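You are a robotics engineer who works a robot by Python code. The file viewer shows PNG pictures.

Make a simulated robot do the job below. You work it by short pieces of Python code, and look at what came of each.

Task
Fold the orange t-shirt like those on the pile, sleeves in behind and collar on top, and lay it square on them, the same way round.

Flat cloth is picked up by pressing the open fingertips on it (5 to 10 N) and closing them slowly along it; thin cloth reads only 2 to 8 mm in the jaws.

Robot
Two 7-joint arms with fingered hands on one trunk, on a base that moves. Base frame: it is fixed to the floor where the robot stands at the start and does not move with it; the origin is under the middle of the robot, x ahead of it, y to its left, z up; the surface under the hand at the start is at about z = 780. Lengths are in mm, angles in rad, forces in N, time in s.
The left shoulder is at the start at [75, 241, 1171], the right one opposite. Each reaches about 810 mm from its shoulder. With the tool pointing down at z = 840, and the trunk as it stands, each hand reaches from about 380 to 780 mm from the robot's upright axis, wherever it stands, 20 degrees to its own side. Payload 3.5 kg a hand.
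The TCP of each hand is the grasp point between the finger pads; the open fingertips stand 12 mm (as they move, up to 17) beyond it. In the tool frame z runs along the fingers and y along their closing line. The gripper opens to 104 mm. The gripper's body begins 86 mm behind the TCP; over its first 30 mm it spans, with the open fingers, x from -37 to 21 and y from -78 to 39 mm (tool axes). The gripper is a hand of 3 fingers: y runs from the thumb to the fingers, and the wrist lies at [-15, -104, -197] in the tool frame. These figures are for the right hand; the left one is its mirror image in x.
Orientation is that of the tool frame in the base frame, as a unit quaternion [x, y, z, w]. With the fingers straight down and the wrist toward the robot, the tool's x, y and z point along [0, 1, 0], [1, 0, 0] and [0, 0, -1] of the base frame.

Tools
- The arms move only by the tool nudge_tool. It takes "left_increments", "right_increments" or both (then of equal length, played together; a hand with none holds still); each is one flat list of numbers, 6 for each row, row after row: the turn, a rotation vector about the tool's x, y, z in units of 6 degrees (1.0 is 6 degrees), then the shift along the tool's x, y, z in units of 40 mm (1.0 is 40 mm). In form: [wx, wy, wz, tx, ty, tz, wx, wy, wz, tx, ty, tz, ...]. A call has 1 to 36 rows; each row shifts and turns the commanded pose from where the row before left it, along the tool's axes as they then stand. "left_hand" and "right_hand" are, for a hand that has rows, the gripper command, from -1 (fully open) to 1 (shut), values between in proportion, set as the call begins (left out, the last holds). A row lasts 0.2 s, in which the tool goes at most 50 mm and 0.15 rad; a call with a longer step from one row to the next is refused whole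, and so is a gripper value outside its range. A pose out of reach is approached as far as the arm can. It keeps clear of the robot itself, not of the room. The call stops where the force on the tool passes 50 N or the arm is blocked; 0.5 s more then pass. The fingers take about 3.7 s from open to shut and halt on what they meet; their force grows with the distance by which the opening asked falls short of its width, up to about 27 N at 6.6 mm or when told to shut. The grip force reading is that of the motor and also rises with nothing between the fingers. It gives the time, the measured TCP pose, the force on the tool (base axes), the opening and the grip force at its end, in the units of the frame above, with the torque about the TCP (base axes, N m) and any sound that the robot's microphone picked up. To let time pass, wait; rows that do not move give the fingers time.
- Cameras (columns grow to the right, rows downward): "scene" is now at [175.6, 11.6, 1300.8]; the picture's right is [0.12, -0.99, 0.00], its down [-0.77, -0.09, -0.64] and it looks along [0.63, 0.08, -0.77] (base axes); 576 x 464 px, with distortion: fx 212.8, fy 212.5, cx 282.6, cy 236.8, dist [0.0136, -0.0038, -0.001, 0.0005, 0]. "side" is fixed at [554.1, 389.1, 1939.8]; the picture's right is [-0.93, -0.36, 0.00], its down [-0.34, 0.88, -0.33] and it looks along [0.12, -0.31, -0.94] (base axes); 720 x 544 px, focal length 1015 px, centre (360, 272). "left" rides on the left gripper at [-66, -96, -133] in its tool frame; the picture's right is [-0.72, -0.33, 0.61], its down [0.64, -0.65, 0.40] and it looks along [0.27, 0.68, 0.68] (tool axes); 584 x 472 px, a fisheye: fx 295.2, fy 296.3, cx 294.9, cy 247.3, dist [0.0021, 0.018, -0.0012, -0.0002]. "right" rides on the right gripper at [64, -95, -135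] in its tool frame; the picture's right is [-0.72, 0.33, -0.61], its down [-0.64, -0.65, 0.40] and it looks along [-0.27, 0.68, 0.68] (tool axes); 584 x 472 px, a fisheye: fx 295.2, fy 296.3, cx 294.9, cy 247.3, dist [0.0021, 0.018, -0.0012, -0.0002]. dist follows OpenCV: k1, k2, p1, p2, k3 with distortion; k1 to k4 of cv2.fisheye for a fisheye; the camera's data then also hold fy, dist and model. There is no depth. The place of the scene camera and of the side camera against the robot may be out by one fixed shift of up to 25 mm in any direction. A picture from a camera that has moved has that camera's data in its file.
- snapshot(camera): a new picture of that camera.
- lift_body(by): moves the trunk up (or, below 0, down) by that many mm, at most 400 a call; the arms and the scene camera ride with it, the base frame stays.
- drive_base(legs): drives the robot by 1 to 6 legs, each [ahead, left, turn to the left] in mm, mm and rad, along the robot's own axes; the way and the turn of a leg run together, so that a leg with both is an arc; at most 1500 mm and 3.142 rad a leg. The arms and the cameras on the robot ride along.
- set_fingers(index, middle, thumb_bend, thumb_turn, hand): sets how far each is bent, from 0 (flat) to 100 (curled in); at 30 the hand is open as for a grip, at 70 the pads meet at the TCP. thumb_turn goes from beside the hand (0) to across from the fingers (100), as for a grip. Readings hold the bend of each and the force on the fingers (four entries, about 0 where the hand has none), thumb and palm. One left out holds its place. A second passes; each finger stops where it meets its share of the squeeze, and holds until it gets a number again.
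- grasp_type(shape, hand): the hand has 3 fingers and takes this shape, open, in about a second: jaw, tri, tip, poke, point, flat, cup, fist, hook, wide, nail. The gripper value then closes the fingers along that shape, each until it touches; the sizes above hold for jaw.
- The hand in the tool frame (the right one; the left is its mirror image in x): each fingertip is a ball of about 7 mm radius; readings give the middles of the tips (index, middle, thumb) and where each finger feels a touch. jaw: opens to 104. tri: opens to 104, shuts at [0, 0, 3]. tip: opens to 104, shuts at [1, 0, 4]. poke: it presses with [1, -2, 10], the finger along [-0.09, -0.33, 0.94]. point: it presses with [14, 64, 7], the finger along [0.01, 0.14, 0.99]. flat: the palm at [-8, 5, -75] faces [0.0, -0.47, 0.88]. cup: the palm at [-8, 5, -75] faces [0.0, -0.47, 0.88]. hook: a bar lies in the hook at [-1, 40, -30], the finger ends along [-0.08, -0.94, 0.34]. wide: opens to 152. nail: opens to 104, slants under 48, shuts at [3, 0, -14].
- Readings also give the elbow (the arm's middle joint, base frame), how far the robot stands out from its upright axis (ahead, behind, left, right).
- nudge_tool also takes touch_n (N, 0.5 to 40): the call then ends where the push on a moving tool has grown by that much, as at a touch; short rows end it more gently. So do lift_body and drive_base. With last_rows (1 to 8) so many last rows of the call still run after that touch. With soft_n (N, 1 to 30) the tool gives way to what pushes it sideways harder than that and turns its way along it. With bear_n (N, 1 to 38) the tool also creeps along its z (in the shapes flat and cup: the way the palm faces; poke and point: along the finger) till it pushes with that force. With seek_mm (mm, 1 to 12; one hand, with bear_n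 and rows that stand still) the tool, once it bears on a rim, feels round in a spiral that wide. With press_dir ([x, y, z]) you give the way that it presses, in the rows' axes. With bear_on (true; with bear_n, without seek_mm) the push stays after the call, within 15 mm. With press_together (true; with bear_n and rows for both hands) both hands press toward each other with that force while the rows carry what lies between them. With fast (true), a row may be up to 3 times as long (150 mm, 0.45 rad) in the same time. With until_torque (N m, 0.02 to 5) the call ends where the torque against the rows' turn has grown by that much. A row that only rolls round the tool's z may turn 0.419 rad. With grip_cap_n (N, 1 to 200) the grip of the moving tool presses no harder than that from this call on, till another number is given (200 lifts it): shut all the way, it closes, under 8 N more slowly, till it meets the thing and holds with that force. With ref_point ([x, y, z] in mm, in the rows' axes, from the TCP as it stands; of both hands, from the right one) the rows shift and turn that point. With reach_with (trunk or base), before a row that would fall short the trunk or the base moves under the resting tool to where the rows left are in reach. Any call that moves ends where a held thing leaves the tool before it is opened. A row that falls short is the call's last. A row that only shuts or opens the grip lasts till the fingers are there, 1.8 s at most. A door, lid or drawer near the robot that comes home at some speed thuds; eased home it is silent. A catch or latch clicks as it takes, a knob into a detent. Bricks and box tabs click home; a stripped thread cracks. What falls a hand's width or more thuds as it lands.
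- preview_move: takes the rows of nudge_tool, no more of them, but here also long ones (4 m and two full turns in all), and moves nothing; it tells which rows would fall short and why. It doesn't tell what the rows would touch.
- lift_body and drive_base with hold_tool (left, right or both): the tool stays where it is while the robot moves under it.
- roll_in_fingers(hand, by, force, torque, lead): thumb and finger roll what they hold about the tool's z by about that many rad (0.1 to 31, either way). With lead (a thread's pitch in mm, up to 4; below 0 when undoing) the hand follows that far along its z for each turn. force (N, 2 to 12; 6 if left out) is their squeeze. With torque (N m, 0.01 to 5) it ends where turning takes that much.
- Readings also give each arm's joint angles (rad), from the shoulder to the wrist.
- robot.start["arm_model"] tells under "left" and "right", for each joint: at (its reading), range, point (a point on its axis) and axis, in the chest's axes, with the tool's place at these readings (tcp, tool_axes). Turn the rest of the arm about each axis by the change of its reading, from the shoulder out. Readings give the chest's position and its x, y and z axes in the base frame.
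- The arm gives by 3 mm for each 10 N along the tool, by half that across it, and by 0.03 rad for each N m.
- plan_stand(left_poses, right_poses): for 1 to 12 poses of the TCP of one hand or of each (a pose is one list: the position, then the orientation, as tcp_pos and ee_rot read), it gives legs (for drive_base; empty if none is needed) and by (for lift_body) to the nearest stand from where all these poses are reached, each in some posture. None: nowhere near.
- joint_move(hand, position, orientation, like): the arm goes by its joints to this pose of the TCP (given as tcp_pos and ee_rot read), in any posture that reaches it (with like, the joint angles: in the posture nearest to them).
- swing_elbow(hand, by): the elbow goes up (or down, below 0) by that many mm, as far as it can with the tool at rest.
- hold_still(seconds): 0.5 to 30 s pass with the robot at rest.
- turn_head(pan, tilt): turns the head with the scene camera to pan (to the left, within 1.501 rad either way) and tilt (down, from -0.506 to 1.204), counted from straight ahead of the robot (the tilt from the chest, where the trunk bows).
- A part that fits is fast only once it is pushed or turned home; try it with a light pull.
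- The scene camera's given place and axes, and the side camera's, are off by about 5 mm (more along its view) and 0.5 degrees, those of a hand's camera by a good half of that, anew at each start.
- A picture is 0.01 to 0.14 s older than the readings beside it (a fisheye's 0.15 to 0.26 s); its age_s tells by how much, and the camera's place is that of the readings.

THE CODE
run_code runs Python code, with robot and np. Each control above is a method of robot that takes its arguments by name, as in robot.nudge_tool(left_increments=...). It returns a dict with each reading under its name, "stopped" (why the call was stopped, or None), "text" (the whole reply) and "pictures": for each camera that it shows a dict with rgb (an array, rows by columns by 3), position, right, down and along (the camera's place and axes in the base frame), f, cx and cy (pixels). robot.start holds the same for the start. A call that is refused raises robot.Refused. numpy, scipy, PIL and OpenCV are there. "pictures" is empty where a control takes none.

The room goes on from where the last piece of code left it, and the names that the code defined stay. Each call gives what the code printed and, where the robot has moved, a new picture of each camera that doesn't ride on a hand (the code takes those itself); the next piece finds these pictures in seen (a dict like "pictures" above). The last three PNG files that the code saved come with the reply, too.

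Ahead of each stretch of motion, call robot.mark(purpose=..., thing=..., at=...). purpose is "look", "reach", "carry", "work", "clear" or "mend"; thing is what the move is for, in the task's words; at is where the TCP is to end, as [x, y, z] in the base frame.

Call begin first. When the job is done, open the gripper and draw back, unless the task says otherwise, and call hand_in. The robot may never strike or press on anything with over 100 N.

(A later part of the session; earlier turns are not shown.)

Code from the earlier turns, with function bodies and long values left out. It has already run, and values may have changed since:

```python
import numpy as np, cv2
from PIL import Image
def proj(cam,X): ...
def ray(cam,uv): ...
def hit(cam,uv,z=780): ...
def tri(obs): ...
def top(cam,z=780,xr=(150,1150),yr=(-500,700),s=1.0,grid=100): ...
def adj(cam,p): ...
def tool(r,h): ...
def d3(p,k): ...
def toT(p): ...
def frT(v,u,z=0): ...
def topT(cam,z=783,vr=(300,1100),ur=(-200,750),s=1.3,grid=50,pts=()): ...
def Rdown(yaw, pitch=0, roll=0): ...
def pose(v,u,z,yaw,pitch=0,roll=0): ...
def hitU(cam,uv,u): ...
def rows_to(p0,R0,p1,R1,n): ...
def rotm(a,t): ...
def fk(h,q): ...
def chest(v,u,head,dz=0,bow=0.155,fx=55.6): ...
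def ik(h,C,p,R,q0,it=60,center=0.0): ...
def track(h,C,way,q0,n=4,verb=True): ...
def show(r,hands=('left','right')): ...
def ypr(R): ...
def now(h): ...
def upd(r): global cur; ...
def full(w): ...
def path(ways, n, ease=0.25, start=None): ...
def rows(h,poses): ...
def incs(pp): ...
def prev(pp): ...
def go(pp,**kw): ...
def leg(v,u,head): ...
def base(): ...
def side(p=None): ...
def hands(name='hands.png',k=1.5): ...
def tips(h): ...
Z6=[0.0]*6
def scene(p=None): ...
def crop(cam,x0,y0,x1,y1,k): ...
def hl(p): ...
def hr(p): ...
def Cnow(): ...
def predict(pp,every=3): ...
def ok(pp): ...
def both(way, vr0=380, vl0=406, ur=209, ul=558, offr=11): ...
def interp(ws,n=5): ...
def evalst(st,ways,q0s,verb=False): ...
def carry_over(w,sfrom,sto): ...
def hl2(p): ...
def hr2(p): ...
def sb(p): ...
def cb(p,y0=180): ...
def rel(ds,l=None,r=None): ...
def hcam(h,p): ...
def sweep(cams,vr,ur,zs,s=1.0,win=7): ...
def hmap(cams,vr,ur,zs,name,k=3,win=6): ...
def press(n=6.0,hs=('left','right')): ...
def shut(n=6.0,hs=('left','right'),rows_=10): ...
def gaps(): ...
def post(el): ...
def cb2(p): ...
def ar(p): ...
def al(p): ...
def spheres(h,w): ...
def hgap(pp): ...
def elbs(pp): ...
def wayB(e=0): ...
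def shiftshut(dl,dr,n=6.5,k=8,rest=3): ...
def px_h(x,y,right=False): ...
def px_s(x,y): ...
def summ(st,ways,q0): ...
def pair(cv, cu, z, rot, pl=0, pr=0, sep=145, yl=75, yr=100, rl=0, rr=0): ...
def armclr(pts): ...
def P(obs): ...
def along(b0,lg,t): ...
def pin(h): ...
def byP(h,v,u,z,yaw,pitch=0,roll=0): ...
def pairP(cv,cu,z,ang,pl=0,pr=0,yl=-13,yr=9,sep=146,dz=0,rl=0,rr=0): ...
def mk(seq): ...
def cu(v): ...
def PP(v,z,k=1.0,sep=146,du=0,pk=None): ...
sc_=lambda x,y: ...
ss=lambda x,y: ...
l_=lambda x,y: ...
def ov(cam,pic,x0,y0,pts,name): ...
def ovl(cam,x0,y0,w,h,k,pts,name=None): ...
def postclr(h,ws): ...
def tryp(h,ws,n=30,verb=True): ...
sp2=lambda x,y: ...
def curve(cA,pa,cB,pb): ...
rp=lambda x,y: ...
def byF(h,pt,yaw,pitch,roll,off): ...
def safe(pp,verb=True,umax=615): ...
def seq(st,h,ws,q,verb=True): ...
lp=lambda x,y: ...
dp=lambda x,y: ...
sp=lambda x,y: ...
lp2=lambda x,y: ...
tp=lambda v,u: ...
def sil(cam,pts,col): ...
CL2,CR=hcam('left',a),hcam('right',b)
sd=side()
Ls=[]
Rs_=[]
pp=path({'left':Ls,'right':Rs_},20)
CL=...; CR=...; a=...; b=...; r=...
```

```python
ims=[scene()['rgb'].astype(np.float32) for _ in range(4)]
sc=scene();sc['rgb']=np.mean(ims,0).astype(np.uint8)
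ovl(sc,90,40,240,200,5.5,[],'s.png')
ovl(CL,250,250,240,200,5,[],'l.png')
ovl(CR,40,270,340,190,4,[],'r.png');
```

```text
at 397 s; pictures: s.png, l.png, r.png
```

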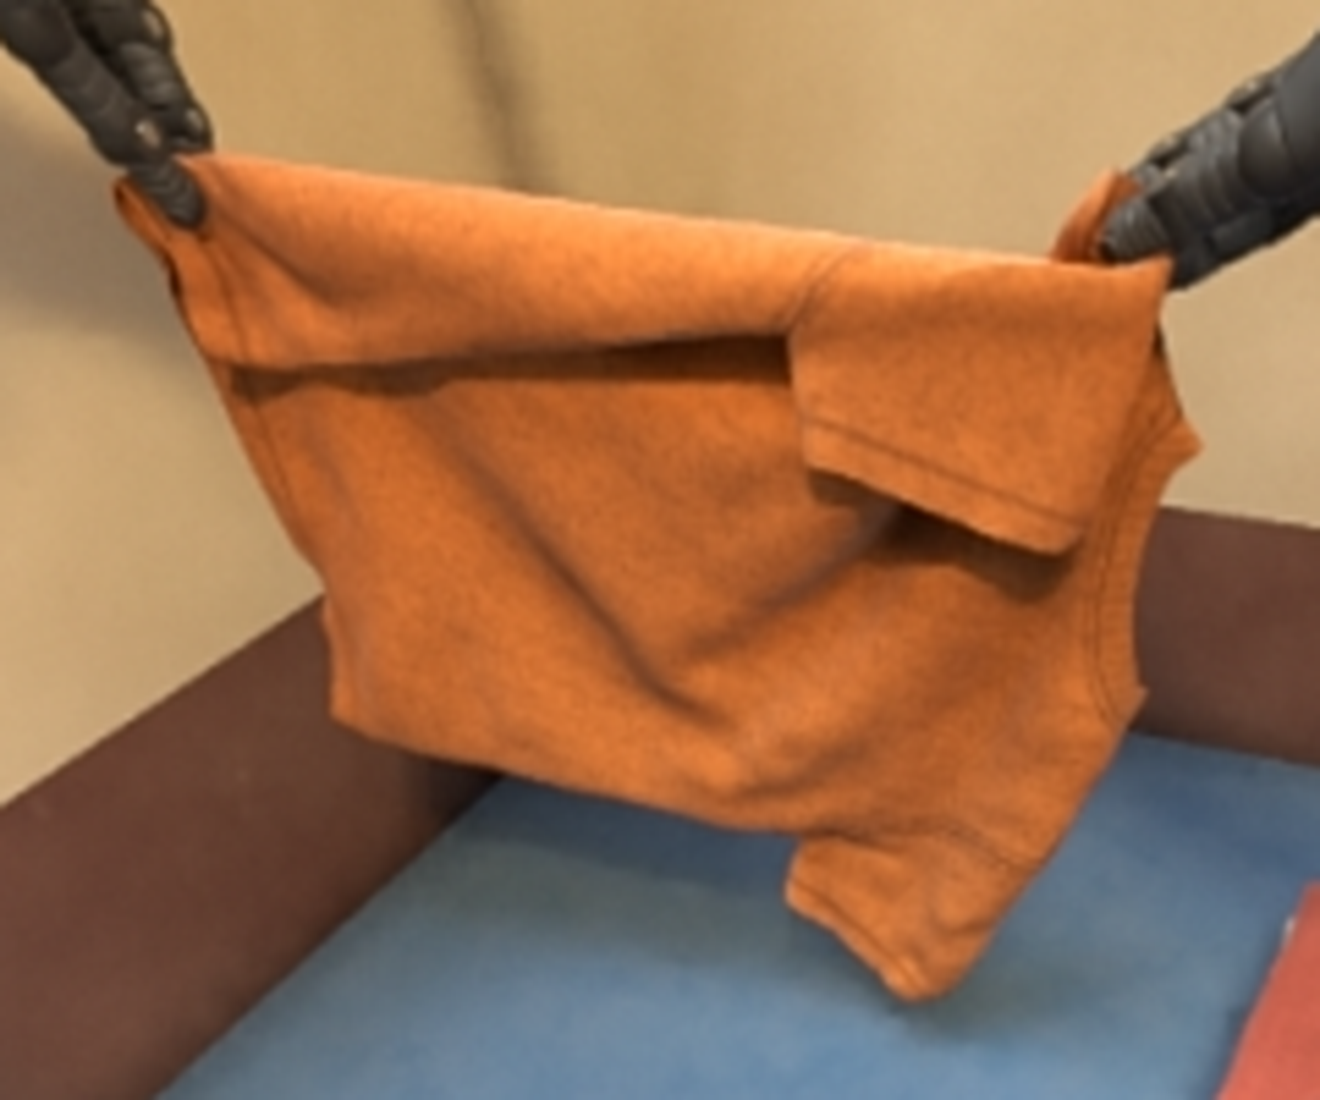

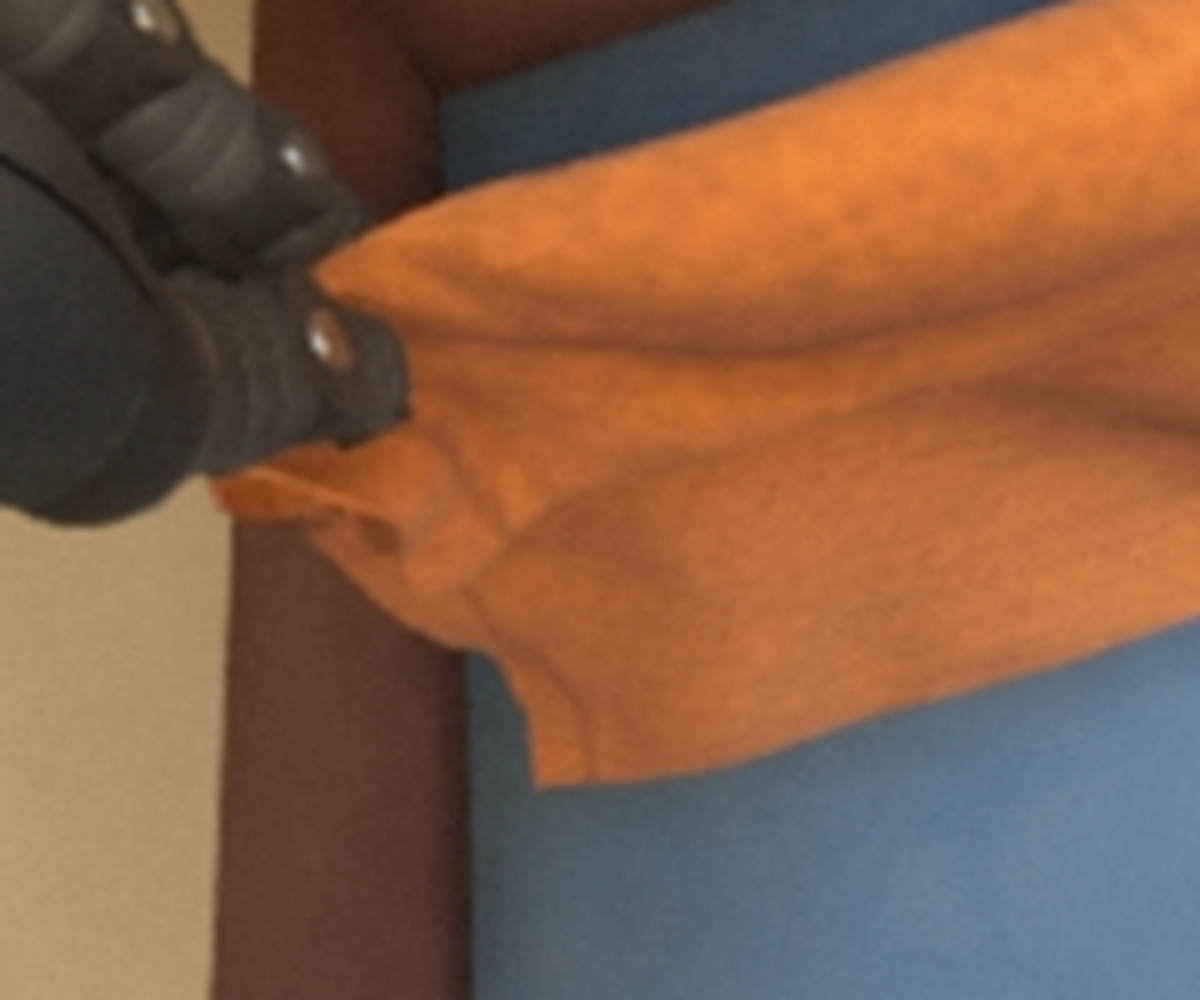

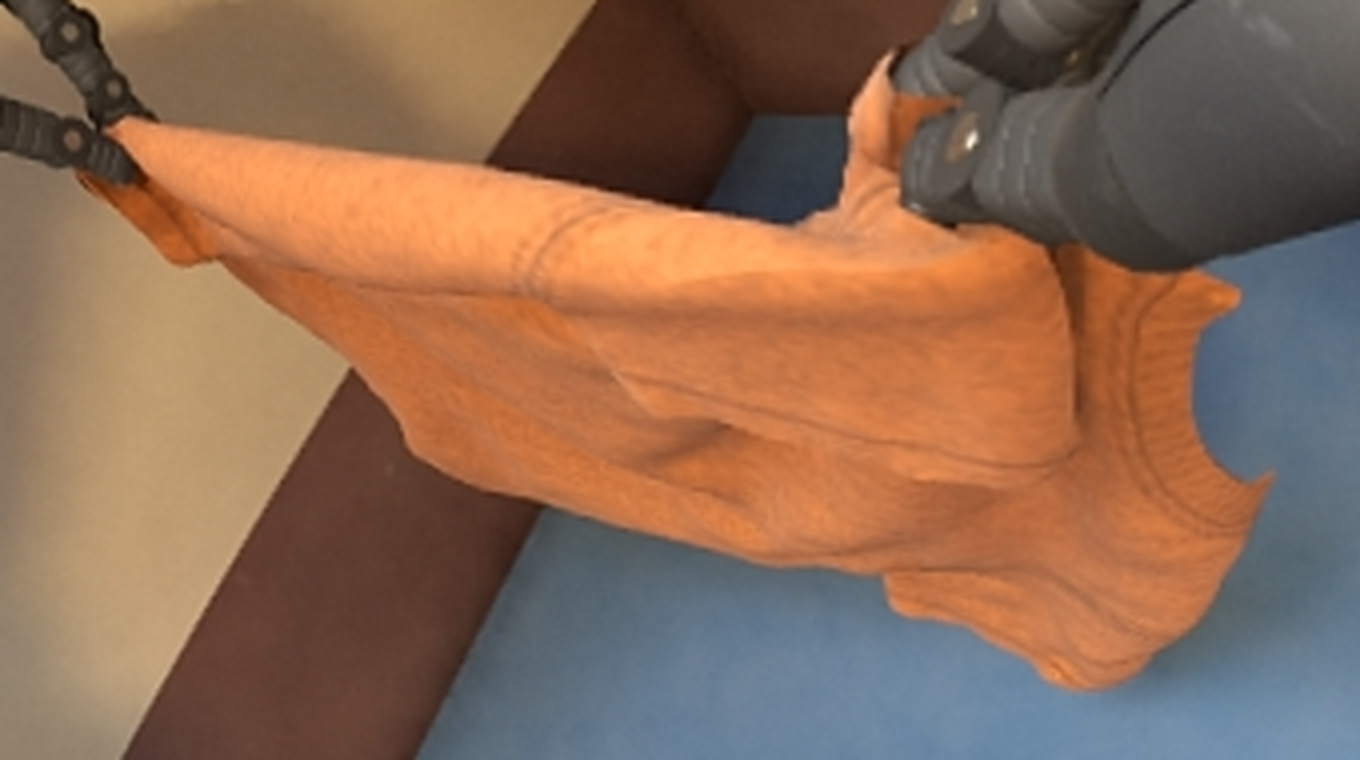

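```python
sp=lambda x,y:(90+x/5.5-.5,40+y/5.5-.5)
lp=lambda x,y:(250+x/5-.5,250+y/5-.5)
rp=lambda x,y:(40+x/4-.5,270+y/4-.5)
print('hem apex',P([(sc,sp(118,183)),(CR,rp(80,175))]),P([(sc,sp(118,183)),(CL,lp(225,490))]))
print('near hem corner',P([(sc,sp(208,356)),(CR,rp(180,265))]),P([(sc,sp(208,356)),(CL,lp(410,590))]))
print('far hem corner',P([(sc,sp(333,716)),(CR,rp(410,448)),(CL,lp(538,788))]))
print('armpit near',P([(sc,sp(790,333)),(CR,rp(548,305))]))
print('near cuff low',P([(sc,sp(810,468)),(CR,rp(655,415))]),'near cuff top',P([(sc,sp(1062,553)),(CR,rp(1050,480))]))
print('collar tips',P([(sc,sp(1201,447)),(CR,rp(1240,295))]),P([(sc,sp(1147,690)),(CR,rp(1273,475))]))
print('far cuff low',P([(sc,sp(787,900)),(CR,rp(893,610))]),'far cuff top',P([(sc,sp(925,998)),(CR,rp(1085,690))]))
print(tips('left'),tips('right'))
```

```text
hem apex (array([ 665.,  563., 1181.]), array([0.5, 0.5])) (array([ 667.,  570., 1179.]), array([2.7, 2.7]))
near hem corner (array([ 667.,  565., 1128.]), array([1.3, 1.3])) (array([ 673.,  575., 1123.]), array([1.7, 1.7]))
far hem corner (array([679., 619., 954.]), array([2.4, 2.5, 0.2]))
armpit near (array([ 673.,  316., 1160.]), array([0., 0.]))
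near cuff low (array([ 670.,  315., 1119.]), array([0.2, 0.2])) near cuff top (array([ 680.,  226., 1099.]), array([0.2, 0.2]))
collar tips (array([ 709.,  185., 1128.]), array([0.1, 0.1])) (array([ 715.,  200., 1029.]), array([0.3, 0.3]))
far cuff low (array([695., 383., 881.]), array([0.4, 0.4])) far cuff top (array([687., 307., 840.]), array([2.7, 2.7]))
[array([ 698.2606643 ,  564.3476585 , 1173.73281336]), array([ 688.94256427,  579.33884307, 1171.51980702]), array([ 683.39307835,  563.63342299, 1171.4058506 ])] [array([ 702.47246855,  213.92726092, 1194.66338811]), array([ 700.10895568,  205.5887689 , 1177.52327849]), array([ 693.9317937 ,  210.85587505, 1187.99754518])]
at 397 s; pictures: none, as the robot has not moved
```

```python
pp=path({'left':[(755,570,1135,20,12,-8),(768,571,1092,20,15,-6),(690,572,1018,20,18,-4),(570,572,905,20,20,0),(462,572,806,20,20,0)],
         'right':[(755,210,1182,-6,0,58),(770,211,1143,-6,0,55),(682,212,1060,0,0,50),(545,213,932,8,3,45),(418,213,818,14,6,40)]},34,ease=0.18)
print([round(np.linalg.norm(l[:3]-r_[:3])) for l,r_ in zip(pp['left'],pp['right'])]);prev(pp)
print(safe(pp));predict(pp,6)
```

```text
[362, 362, 362, 362, 362, 363, 364, 364, 364, 363, 363, 363, 363, 363, 362, 362, 362, 362, 361, 361, 361, 361, 361, 361, 361, 361, 361, 361, 361, 361, 362, 362, 362, 362]
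left_increments max step 21.0 mm 1.7 deg
right_increments max step 23.6 mm 1.5 deg
every row is in reach
left ik 0 maxu 599 handu 621 armpost 665 handpost 583 minz 956 elb [ 108.  597. 1147.] [ 0.93  1.56 -1.6   2.04 -0.4  -0.66  2.02]
right ik 0 maxu 54 handu 228 armpost 79 handpost 126 minz 948 elb [ 467. -196.  976.] [ 1.04  0.3  -1.87  2.13 -0.22 -1.27  2.27]
hgap 230 reach True => safe True
True
l [ 755.  570. 1135.   20.   12.   -8.] e0 elb [ 347.  520. 1208.] u range 348 522 q4,6,7 [ 0.89 -1.08  0.34]
l [ 725.  572. 1043.   20.   17.   -5.] e0 elb [ 289.  563. 1159.] u range 294 564 q4,6,7 [ 1.34 -0.88  0.66]
l [640. 572. 971.  20.  19.  -2.] e0 elb [ 205.  593. 1141.] u range 259 593 q4,6,7 [ 1.76 -0.79  1.  ]
l [562. 572. 898.  20.  20.   0.] e0 elb [ 147.  599. 1140.] u range 250 600 q4,6,7 [ 1.98 -0.69  1.37]
l [486. 572. 828.  20.  20.   0.] e0 elb [ 113.  598. 1147.] u range 252 600 q4,6,7 [ 2.05 -0.64  1.85]
l [462. 572. 806.  20.  20.   0.] e0 elb [ 108.  597. 1147.] u range 252 600 q4,6,7 [ 2.04 -0.66  2.02]
r [ 755.  210. 1182.   -6.    0.   58.] e0 elb [ 536. -203. 1192.] u range -211 96 q4,6,7 [ 1.48 -0.92  1.92]
r [ 721.  212. 1089.   -3.    0.   52.] e0 elb [ 536. -214. 1157.] u range -217 110 q4,6,7 [ 1.64 -0.92  1.97]
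r [6.250e+02 2.130e+02 1.006e+03 4.000e+00 1.000e+00 4.800e+01] e0 elb [ 528. -229. 1112.] u range -230 127 q4,6,7 [ 1.96 -1.01  2.12]
r [536. 213. 924.   8.   3.  45.] e0 elb [ 512. -223. 1055.] u range -226 127 q4,6,7 [ 2.13 -1.12  2.22]
r [447. 213. 844.  13.   5.  41.] e0 elb [ 481. -204.  994.] u range -223 126 q4,6,7 [ 2.16 -1.24  2.26]
r [418. 213. 818.  14.   6.  40.] e0 elb [ 467. -196.  976.] u range -224 127 q4,6,7 [ 2.13 -1.27  2.27]
at 397 s; pictures: scene, side
```

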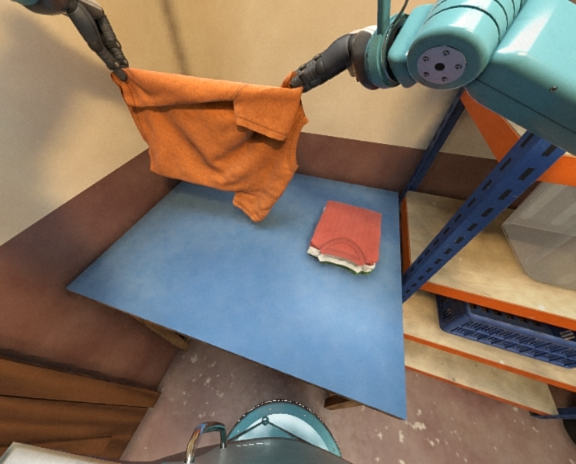

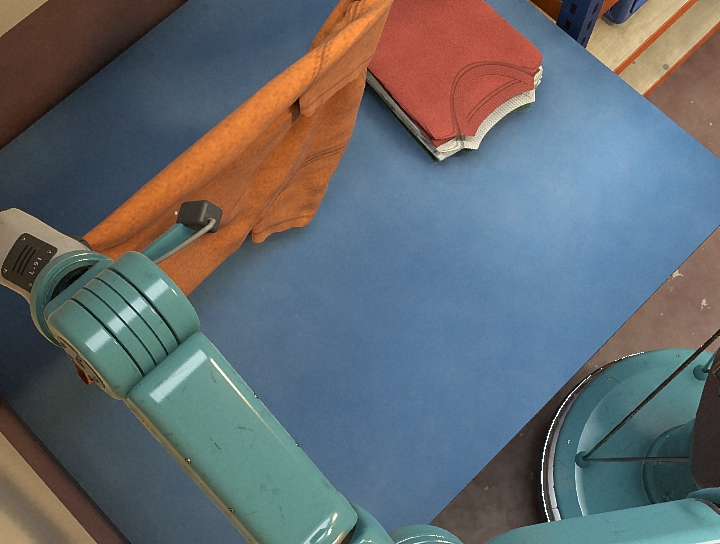

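```python
qL=[0.93,1.2,-1.3,2.0,0.2,-0.9,1.6];qR=[1.04,0.3,-1.6,2.0,0.2,-1.0,1.9]
print('C')
for st,vf in [((117,47,35),630),((117,47,35),670),((117,80,35),670),((100,80,30),670),((140,90,30),670)]:
    print(st,vf)
    o=seq(st,'right',[(vf,380,900,60,0,0),(vf,400,795,97,0,0),(vf,400,1075,97,0,0)],qR,False);print('   r err %.0f post %.0f'%(max(x[2] for x in o),min(armclr(x[3]) for x in o)),toT(o[4][3][3]).round(0),o[4][1].round(2))
    o=seq(st,'left',[(vf-130,420,900,40,0,0),(vf-130,400,795,77,0,0),(vf-130,400,1075,77,0,0)],qL,False);print('   l err %.0f maxu %.0f'%(max(x[2] for x in o),max(toT(x[3][3])[1] for x in o)),o[4][1].round(2))
print('B')
for st in [(115,47,11),(50,47,11),(20,47,11)]:
    print(st)
    seq(st,'right',[(650,207,795,0,0,0),(520,207,990,0,-10,0),(370,207,1125,0,-12,0),(520,207,975,0,-15,0),(680,207,805,0,-22,0)],qR)
    seq(st,'left',[(650,570,795,0,0,0),(520,570,990,0,-10,0),(370,570,1125,0,-12,0),(520,570,975,0,-15,0),(680,570,805,0,-22,0)],qL)
for px in [(165,395),(130,460),(0,352),(60,385)]: print(px,toT(hit(sc,px,0)).round(0),toT(hit(sc,px,700)).round(0))
```

```text
C
(117, 47, 35) 630
   r err 0 post 153 [ 557.   50. 1073.] [ 1.4   0.13 -1.6   0.78  1.75 -0.72 -0.61]
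   l err 0 maxu 528 [ 1.09  0.19 -1.36  1.54  0.34 -1.86  1.89]
(117, 47, 35) 670
   r err 20 post 155 [ 514.  103. 1078.] [ 1.39 -0.1  -1.42  0.2   1.9  -0.87 -1.06]
   l err 0 maxu 511 [ 1.14  0.08 -1.35  1.31  0.35 -1.77  1.84]
(117, 80, 35) 670
   r err 0 post 151 [ 569.   63. 1073.] [ 1.4   0.2  -1.56  0.74  1.84 -0.77 -0.76]
   l err 0 maxu 529 [ 1.12  0.01 -1.36  1.31  0.33 -1.82  1.88]
(100, 80, 30) 670
   r err 15 post 171 [ 483.  122. 1084.] [ 1.39 -0.2  -1.3   0.06  1.84 -0.93 -1.2 ]
   l err 0 maxu 536 [ 1.13  0.09 -1.33  1.34  0.35 -1.83  1.91]
(140, 90, 30) 670
   r err 0 post 148 [ 576.   59. 1073.] [ 1.4   0.11 -1.59  0.76  1.81 -0.76 -0.72]
   l err 0 maxu 558 [ 1.06  0.17 -1.34  1.55  0.33 -1.94  1.97]
B
(115, 47, 11)
   r [650. 207. 795.   0.   0.   0.] e0 elb [ 496.  -77. 1053.] post 165 [ 1.33 -0.06 -1.64  1.19  0.56 -1.37  1.62]
   r [520. 207. 990.   0. -10.   0.] e0 elb [ 516.  -70. 1129.] post 149 [ 1.56 -0.07 -1.32  1.7   0.95 -1.98  1.75]
   r [ 370.  207. 1125.    0.  -12.    0.] e0 elb [ 472.  -31. 1293.] post 207 [ 2.13 -0.23 -1.24  1.78  1.66 -1.97  2.2 ]
   r [520. 207. 975.   0. -15.   0.] e0 elb [ 522.  -83. 1197.] post 139 [ 1.81 -0.02 -1.59  1.65  1.29 -1.66  1.85]
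   r [680. 207. 805.   0. -22.   0.] e0 elb [ 481.  -15. 1096.] post 207 [ 1.47 -0.28 -1.69  0.48  1.26 -1.19  1.04]
   r [680. 207. 805.   0. -22.   0.] e0 elb [ 481.  -15. 1096.] post 207 [ 1.47 -0.28 -1.69  0.48  1.26 -1.19  1.04]
   worst 0 maxu -15 post 135
   l [650. 570. 795.   0.   0.   0.] e0 elb [ 288.  553. 1098.] post 667 [ 1.36  0.92 -1.6   1.09  1.54 -0.54 -0.02]
   l [520. 570. 990.   0. -10.   0.] e0 elb [ 173.  599. 1177.] post 667 [ 1.79  1.37 -1.55  1.72  1.52 -1.19  0.16]
   l [ 370.  570. 1125.    0.  -12.    0.] e0 elb [  81.  594. 1178.] post 667 [ 2.08  1.67 -1.29  1.96  1.73 -1.74  0.14]
   l [520. 570. 975.   0. -15.   0.] e0 elb [ 191.  597. 1177.] post 667 [ 1.79  1.31 -1.58  1.65  1.53 -1.24  0.15]
   l [680. 570. 805.   0. -22.   0.] e26 elb [ 407.  424. 1092.] post 609 [ 1.46  0.34 -1.65  0.06  1.87 -1.08 -0.53]
   l [680. 570. 805.   0. -22.   0.] e26 elb [ 407.  424. 1092.] post 609 [ 1.46  0.34 -1.65  0.06  1.87 -1.08 -0.53]
   worst 26 maxu 600 post 609
(50, 47, 11)
   r [650. 207. 795.   0.   0.   0.] e0 elb [ 425.  -50. 1067.] post 240 [ 1.37 -0.15 -1.64  0.83  0.65 -1.16  1.43]
   r [520. 207. 990.   0. -10.   0.] e0 elb [ 458.  -83. 1151.] post 200 [ 1.64 -0.02 -1.37  1.5   0.99 -1.8   1.6 ]
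   r [ 370.  207. 1125.    0.  -12.    0.] e0 elb [ 427.  -53. 1275.] post 238 [ 2.06 -0.14 -1.27  1.7   1.53 -1.98  2.  ]
   r [520. 207. 975.   0. -15.   0.] e0 elb [ 460.  -88. 1183.] post 197 [ 1.76 -0.   -1.54  1.44  1.22 -1.62  1.62]
   r [680. 207. 805.   0. -22.   0.] e51 elb [ 422.  -25. 1095.] post 233 [ 1.47 -0.24 -1.68  0.36  1.3  -1.14  0.92]
   r [680. 207. 805.   0. -22.   0.] e51 elb [ 422.  -25. 1095.] post 233 [ 1.47 -0.24 -1.68  0.36  1.3  -1.14  0.92]
   worst 51 maxu 1 post 197
   l [650. 570. 795.   0.   0.   0.] e0 elb [ 299.  483. 1078.] post 699 [ 1.36  0.57 -1.45  0.49  1.78 -0.66 -0.46]
   l [520. 570. 990.   0. -10.   0.] e0 elb [ 172.  585. 1185.] post 718 [ 1.83  1.16 -1.61  1.45  1.55 -1.16  0.11]
   l [ 370.  570. 1125.    0.  -12.    0.] e0 elb [  69.  599. 1197.] post 718 [ 2.14  1.48 -1.44  1.8   1.67 -1.66  0.15]
   l [520. 570. 975.   0. -15.   0.] e0 elb [ 190.  579. 1185.] post 718 [ 1.82  1.09 -1.64  1.37  1.58 -1.21  0.09]
   l [680. 570. 805.   0. -22.   0.] e85 elb [ 346.  412. 1088.] post 626 [ 1.46  0.3  -1.71  0.06  1.95 -1.04 -0.48]
   l [680. 570. 805.   0. -22.   0.] e85 elb [ 346.  412. 1088.] post 626 [ 1.46  0.3  -1.71  0.06  1.95 -1.04 -0.48]
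   worst 85 maxu 599 post 626
(20, 47, 11)
   r [650. 207. 795.   0.   0.   0.] e0 elb [ 381.  -20. 1072.] post 284 [ 1.38 -0.26 -1.63  0.53  0.72 -1.03  1.28]
   r [520. 207. 990.   0. -10.   0.] e0 elb [ 429.  -84. 1160.] post 228 [ 1.67 -0.02 -1.4   1.39  1.01 -1.73  1.52]
   r [ 370.  207. 1125.    0.  -12.    0.] e0 elb [ 404.  -61. 1266.] post 258 [ 2.02 -0.11 -1.27  1.64  1.47 -1.98  1.9 ]
   r [520. 207. 975.   0. -15.   0.] e0 elb [ 429.  -85. 1177.] post 228 [ 1.74 -0.02 -1.52  1.32  1.19 -1.61  1.51]
   r [680. 207. 805.   0. -22.   0.] e66 elb [ 373.    4. 1095.] post 267 [ 1.46 -0.35 -1.74  0.12  1.44 -1.09  0.75]
   r [680. 207. 805.   0. -22.   0.] e66 elb [ 373.    4. 1095.] post 267 [ 1.46 -0.35 -1.74  0.12  1.44 -1.09  0.75]
   worst 66 maxu 10 post 228
   l [650. 570. 795.   0.   0.   0.] e25 elb [ 303.  430. 1076.] post 663 [ 1.37  0.36 -1.38  0.11  1.91 -0.71 -0.71]
   l [520. 570. 990.   0. -10.   0.] e69 elb [ 305.  457. 1194.] post 686 [ 1.8   0.46 -1.46  0.06  1.71 -1.39 -0.62]
   l [ 370.  570. 1125.    0.  -12.    0.] e132 elb [ 251.  490. 1287.] post 729 [ 2.17  0.61 -1.4   0.06  1.48 -1.87 -0.7 ]
   l [520. 570. 975.   0. -15.   0.] e57 elb [ 308.  453. 1191.] post 681 [ 1.76  0.44 -1.22  0.06  1.42 -1.42 -0.59]
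   l [680. 570. 805.   0. -22.   0.] e110 elb [ 320.  405. 1091.] post 633 [ 1.45  0.27 -1.53  0.06  1.74 -1.04 -0.45]
   l [680. 570. 805.   0. -22.   0.] e110 elb [ 320.  405. 1091.] post 633 [ 1.45  0.27 -1.53  0.06  1.74 -1.04 -0.45]
   worst 132 maxu 490 post 633
(165, 395) [180. 660.   0.] [240. 358. 700.]
(130, 460) [-50. 658.   0.] [134. 357. 700.]
(0, 352) [  63. 1625.    0.] [186. 802. 700.]
(60, 385) [  54. 1180.    0.] [181. 598. 700.]
at 397 s; pictures: none, as the robot has not moved
```

```python
robot.mark(purpose='mend',thing='orange t-shirt',at=[float(x) for x in frT(462,572,806)])
r=go(pp);gaps()
sd=side();sc=scene();a,b=hands(k=1.4)
Image.fromarray(topT(sd,786,(340,940),(100,720),1.7,grid=50)).save('top.png')
```

```text
t 404.3 stopped None
  left [460.7 571.7 806.8] ypr [20.  19.7 -0.2] F [0.6, -0.9, 0.1] w 0.0 gf 27.1 elb [ 108.  597. 1149.] q [ 0.88  1.57 -1.55  2.04 -0.4  -0.65  2.01]
  right [417.7 211.8 818.1] ypr [14.4  6.3 39.9] F [1.9, 0.5, 0.5] w 0.0 gf 27.6 elb [ 467. -198.  977.] q [ 1.04  0.31 -1.87  2.13 -0.22 -1.26  2.26]
  left [[-6.0, 4.6, 5.1], [11.3, 0.7, 3.7], [-1.6, -9.8, 4.6]] gaps [1.1 2.7]
  right [[7.0, 2.1, 4.1], [-12.1, 0.1, 4.4], [-0.6, -6.0, 2.9]] gaps [-2.8 -0.9]
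at 404 s; pictures: scene, side, hands.png, top.png
```

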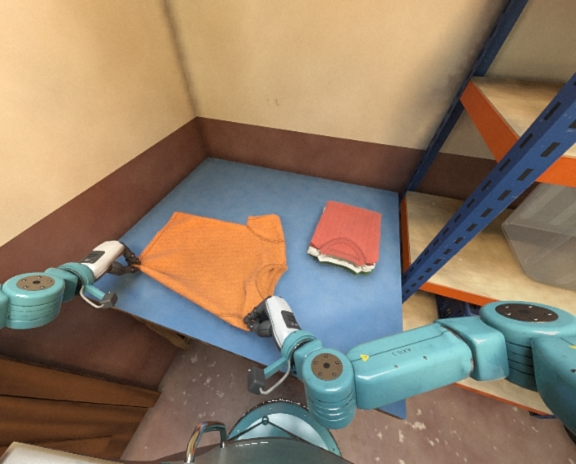

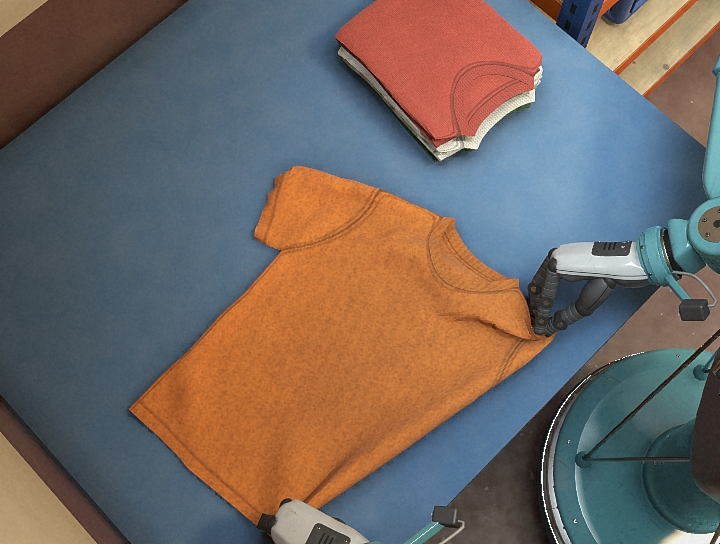

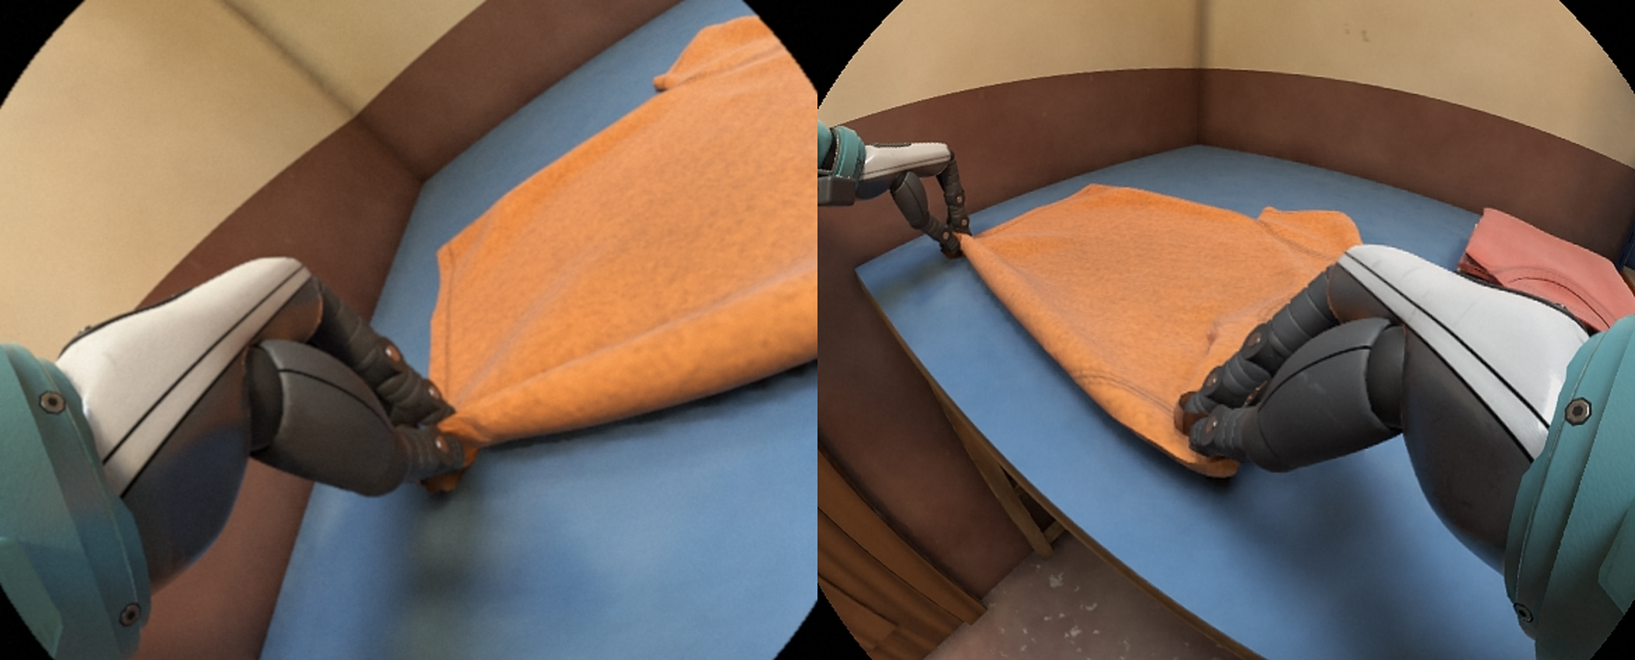

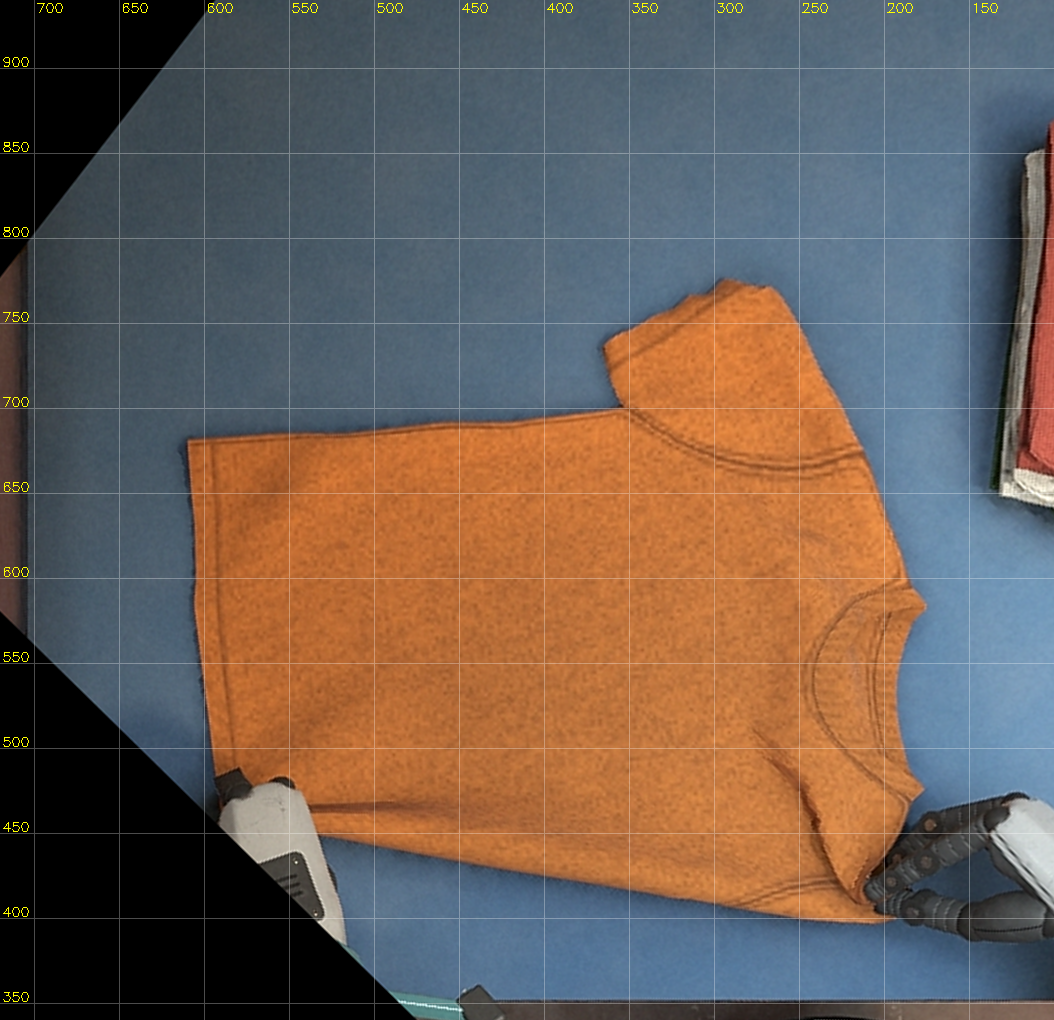

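```python
nL,nR=now('left'),now('right')
pp=path({'left':[(457,574,835,18,16,0),(520,577,868,8,8,0),(594,578,835,-2,0,0)],
         'right':[(412,188,845,14,6,38),(500,195,885,10,3,20),(606,218,835,0,0,0)]},16)
pp={'left':np.vstack([[nL]*4,pp['left']]),'right':np.vstack([[nR]*4,pp['right']])}
prev(pp)
if safe(pp):
    robot.mark(purpose='reach',thing='orange t-shirt',at=[float(x) for x in frT(606,218,795)])
    r=go(pp,left_hand=0.2,right_hand=0.2);gaps()
    sd=side();sc=scene();a,b=hands(k=1.4);CL,CR=hcam('left',a),hcam('right',b)
    Image.fromarray(topT(sd,786,(340,840),(120,680),1.9,grid=50,pts=[(606,218),(594,578)])).save('top.png')
```

```text
left_increments max step 17.5 mm 2.7 deg
right_increments max step 24.3 mm 4.5 deg
right hand would fall short: row 6, 7, 8 (row 6: the arm would meet the robot's body; short by 12.0 mm and 0.0 rad; another posture of the arm reaches the last pose; with reach_with the robot looks for a place from which the rows are in reach)
left ik 0 maxu 599 handu 647 armpost 666 handpost 644 minz 957 elb [ 218.  581. 1097.] [ 1.12  1.16 -1.19  1.42  1.35 -0.71  0.02]
right ik 0 maxu 203 handu 309 armpost 135 handpost 288 minz 947 elb [ 502.  -75. 1069.] [ 1.38 -0.07 -1.63  1.39  0.6  -1.55  1.71]
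hgap 182 reach False => safe False
at 404 s; pictures: scene, side
```

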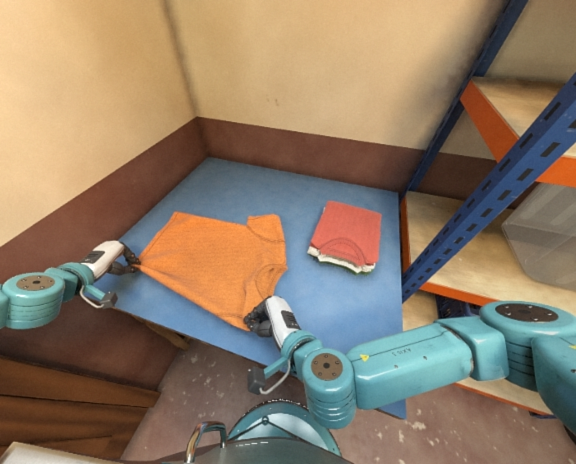

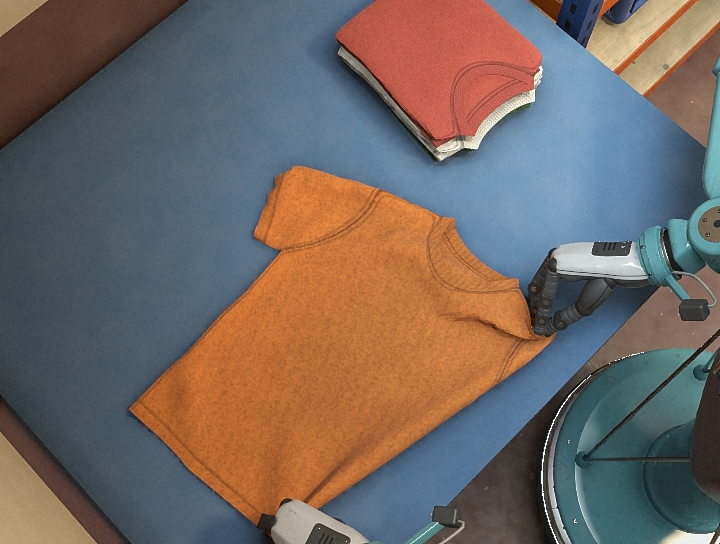

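```python
pp=path({'left':[(459,574,835,18,16,0),(520,577,868,8,8,0),(594,578,835,-2,0,0)],
         'right':[(424,190,846,24,4,36),(505,195,885,20,0,18),(606,218,835,4,0,0)]},16)
pp={'left':np.vstack([[nL]*4,pp['left']]),'right':np.vstack([[nR]*4,pp['right']])}
prev(pp)
if safe(pp):
    robot.mark(purpose='reach',thing='orange t-shirt',at=[float(x) for x in frT(606,218,795)])
    r=go(pp,left_hand=0.2,right_hand=0.2);gaps()
    sd=side();sc=scene();a,b=hands(k=1.4);CL,CR=hcam('left',a),hcam('right',b)
    Image.fromarray(topT(sd,786,(340,840),(120,680),1.9,grid=50,pts=[(606,218),(594,578)])).save('top.png')
```

```text
left_increments max step 18.1 mm 2.9 deg
right_increments max step 22.5 mm 4.5 deg
every row is in reach
left ik 0 maxu 599 handu 647 armpost 666 handpost 644 minz 957 elb [ 218.  582. 1098.] [ 1.13  1.16 -1.21  1.42  1.36 -0.71  0.02]
right ik 0 maxu 196 handu 302 armpost 119 handpost 262 minz 947 elb [ 513.  -75. 1104.] [ 1.52 -0.06 -1.8   1.42  0.74 -1.42  1.78]
hgap 189 reach True => safe True
t 409.6 stopped None
  left [593.9 578.5 834.4] ypr [-2.3 -0.   0.2] F [-0.4, 0.0, 0.3] w 41.8 gf 0.0 elb [ 219.  582. 1102.] q [ 1.18  1.17 -1.27  1.42  1.38 -0.69  0.02]
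  right [605.4 217.2 833.7] ypr [ 4.1 -0.3  0. ] F [-0.4, 0.0, 0.9] w 42.5 gf 0.0 elb [ 512.  -78. 1093.] q [ 1.48 -0.05 -1.75  1.42  0.71 -1.45  1.74]
  left [[-6.2, 28.3, 4.6], [11.6, 27.8, 3.5], [0.4, -28.4, 3.3]] gaps [43.1 43.3]
  right [[5.9, 27.3, 4.5], [-11.3, 28.3, 3.1], [0.0, -29.1, 3.1]] gaps [42.7 44.5]
at 410 s; pictures: scene, side, hands.png, top.png
```

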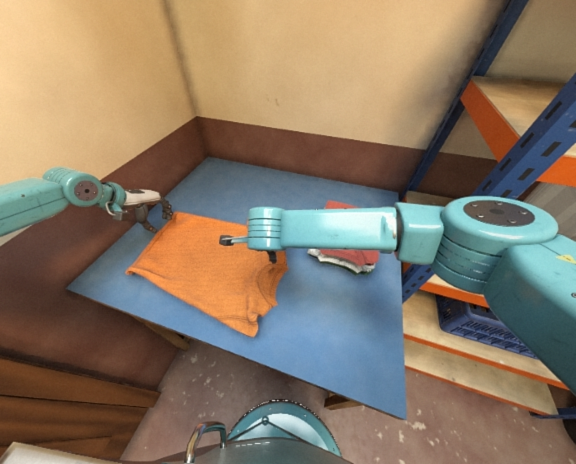

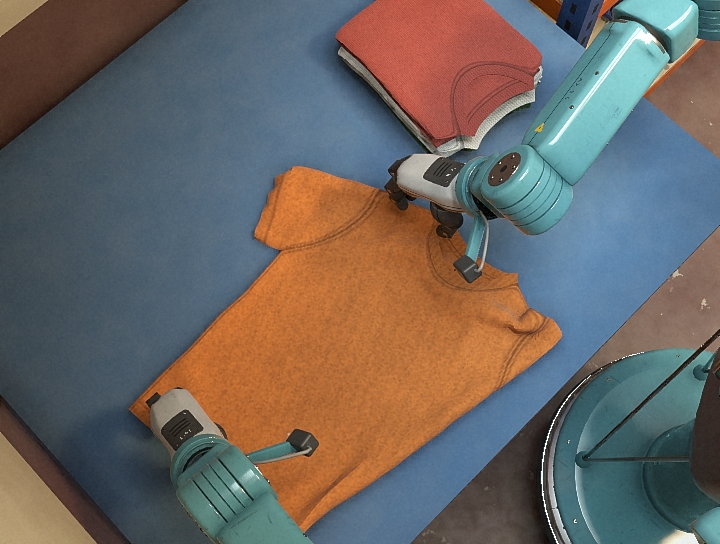

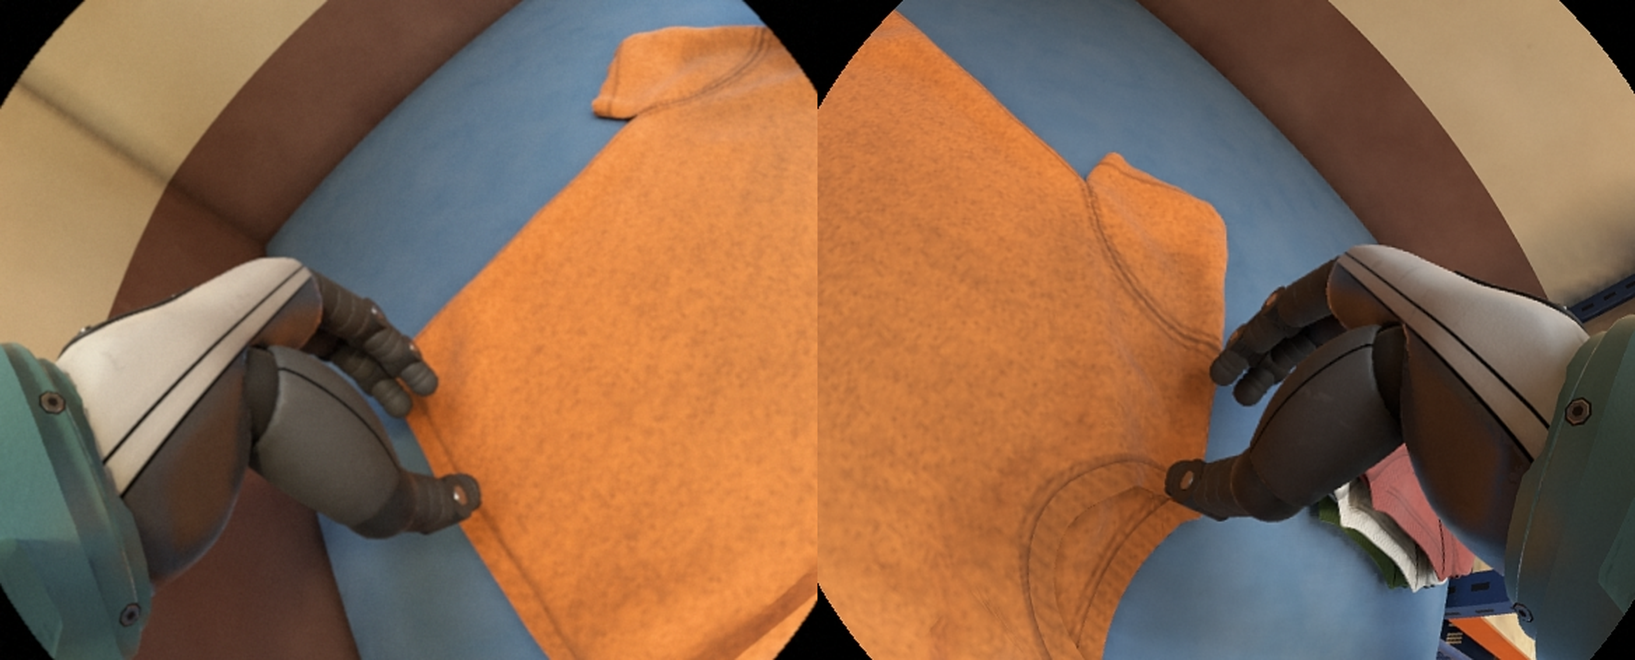

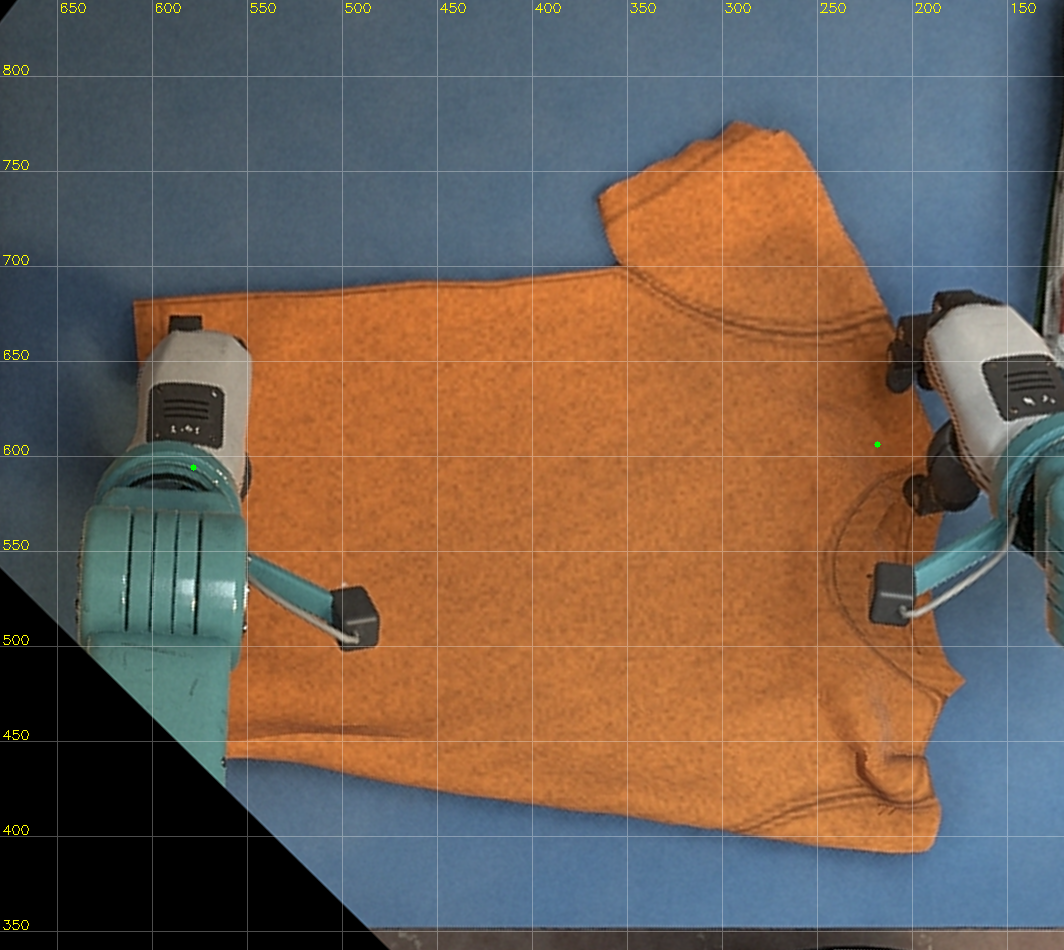

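```python
A=topT(CL,788,(480,720),(460,640),3.6,grid=20,pts=[(594,578)]);B=topT(CR,788,(480,720),(160,340),3.6,grid=20,pts=[(606,218),(634,226),(634,209),(577,216)])
Image.fromarray(np.hstack([A,B])).save('top2.png')
print('collar tip',P([(sd,(455,219)),(CR,px_h(1180,519,True))]))
print('armpit',P([(sd,(281,251)),(CR,px_h(1087,180,True)),(CL,px_h(632,119))]))
```

```text
collar tip (array([595., 161., 736.]), array([4.4, 4.4]))
armpit (array([702., 358., 784.]), array([4.3, 2.8, 3.9]))
at 410 s; pictures: top2.png
```

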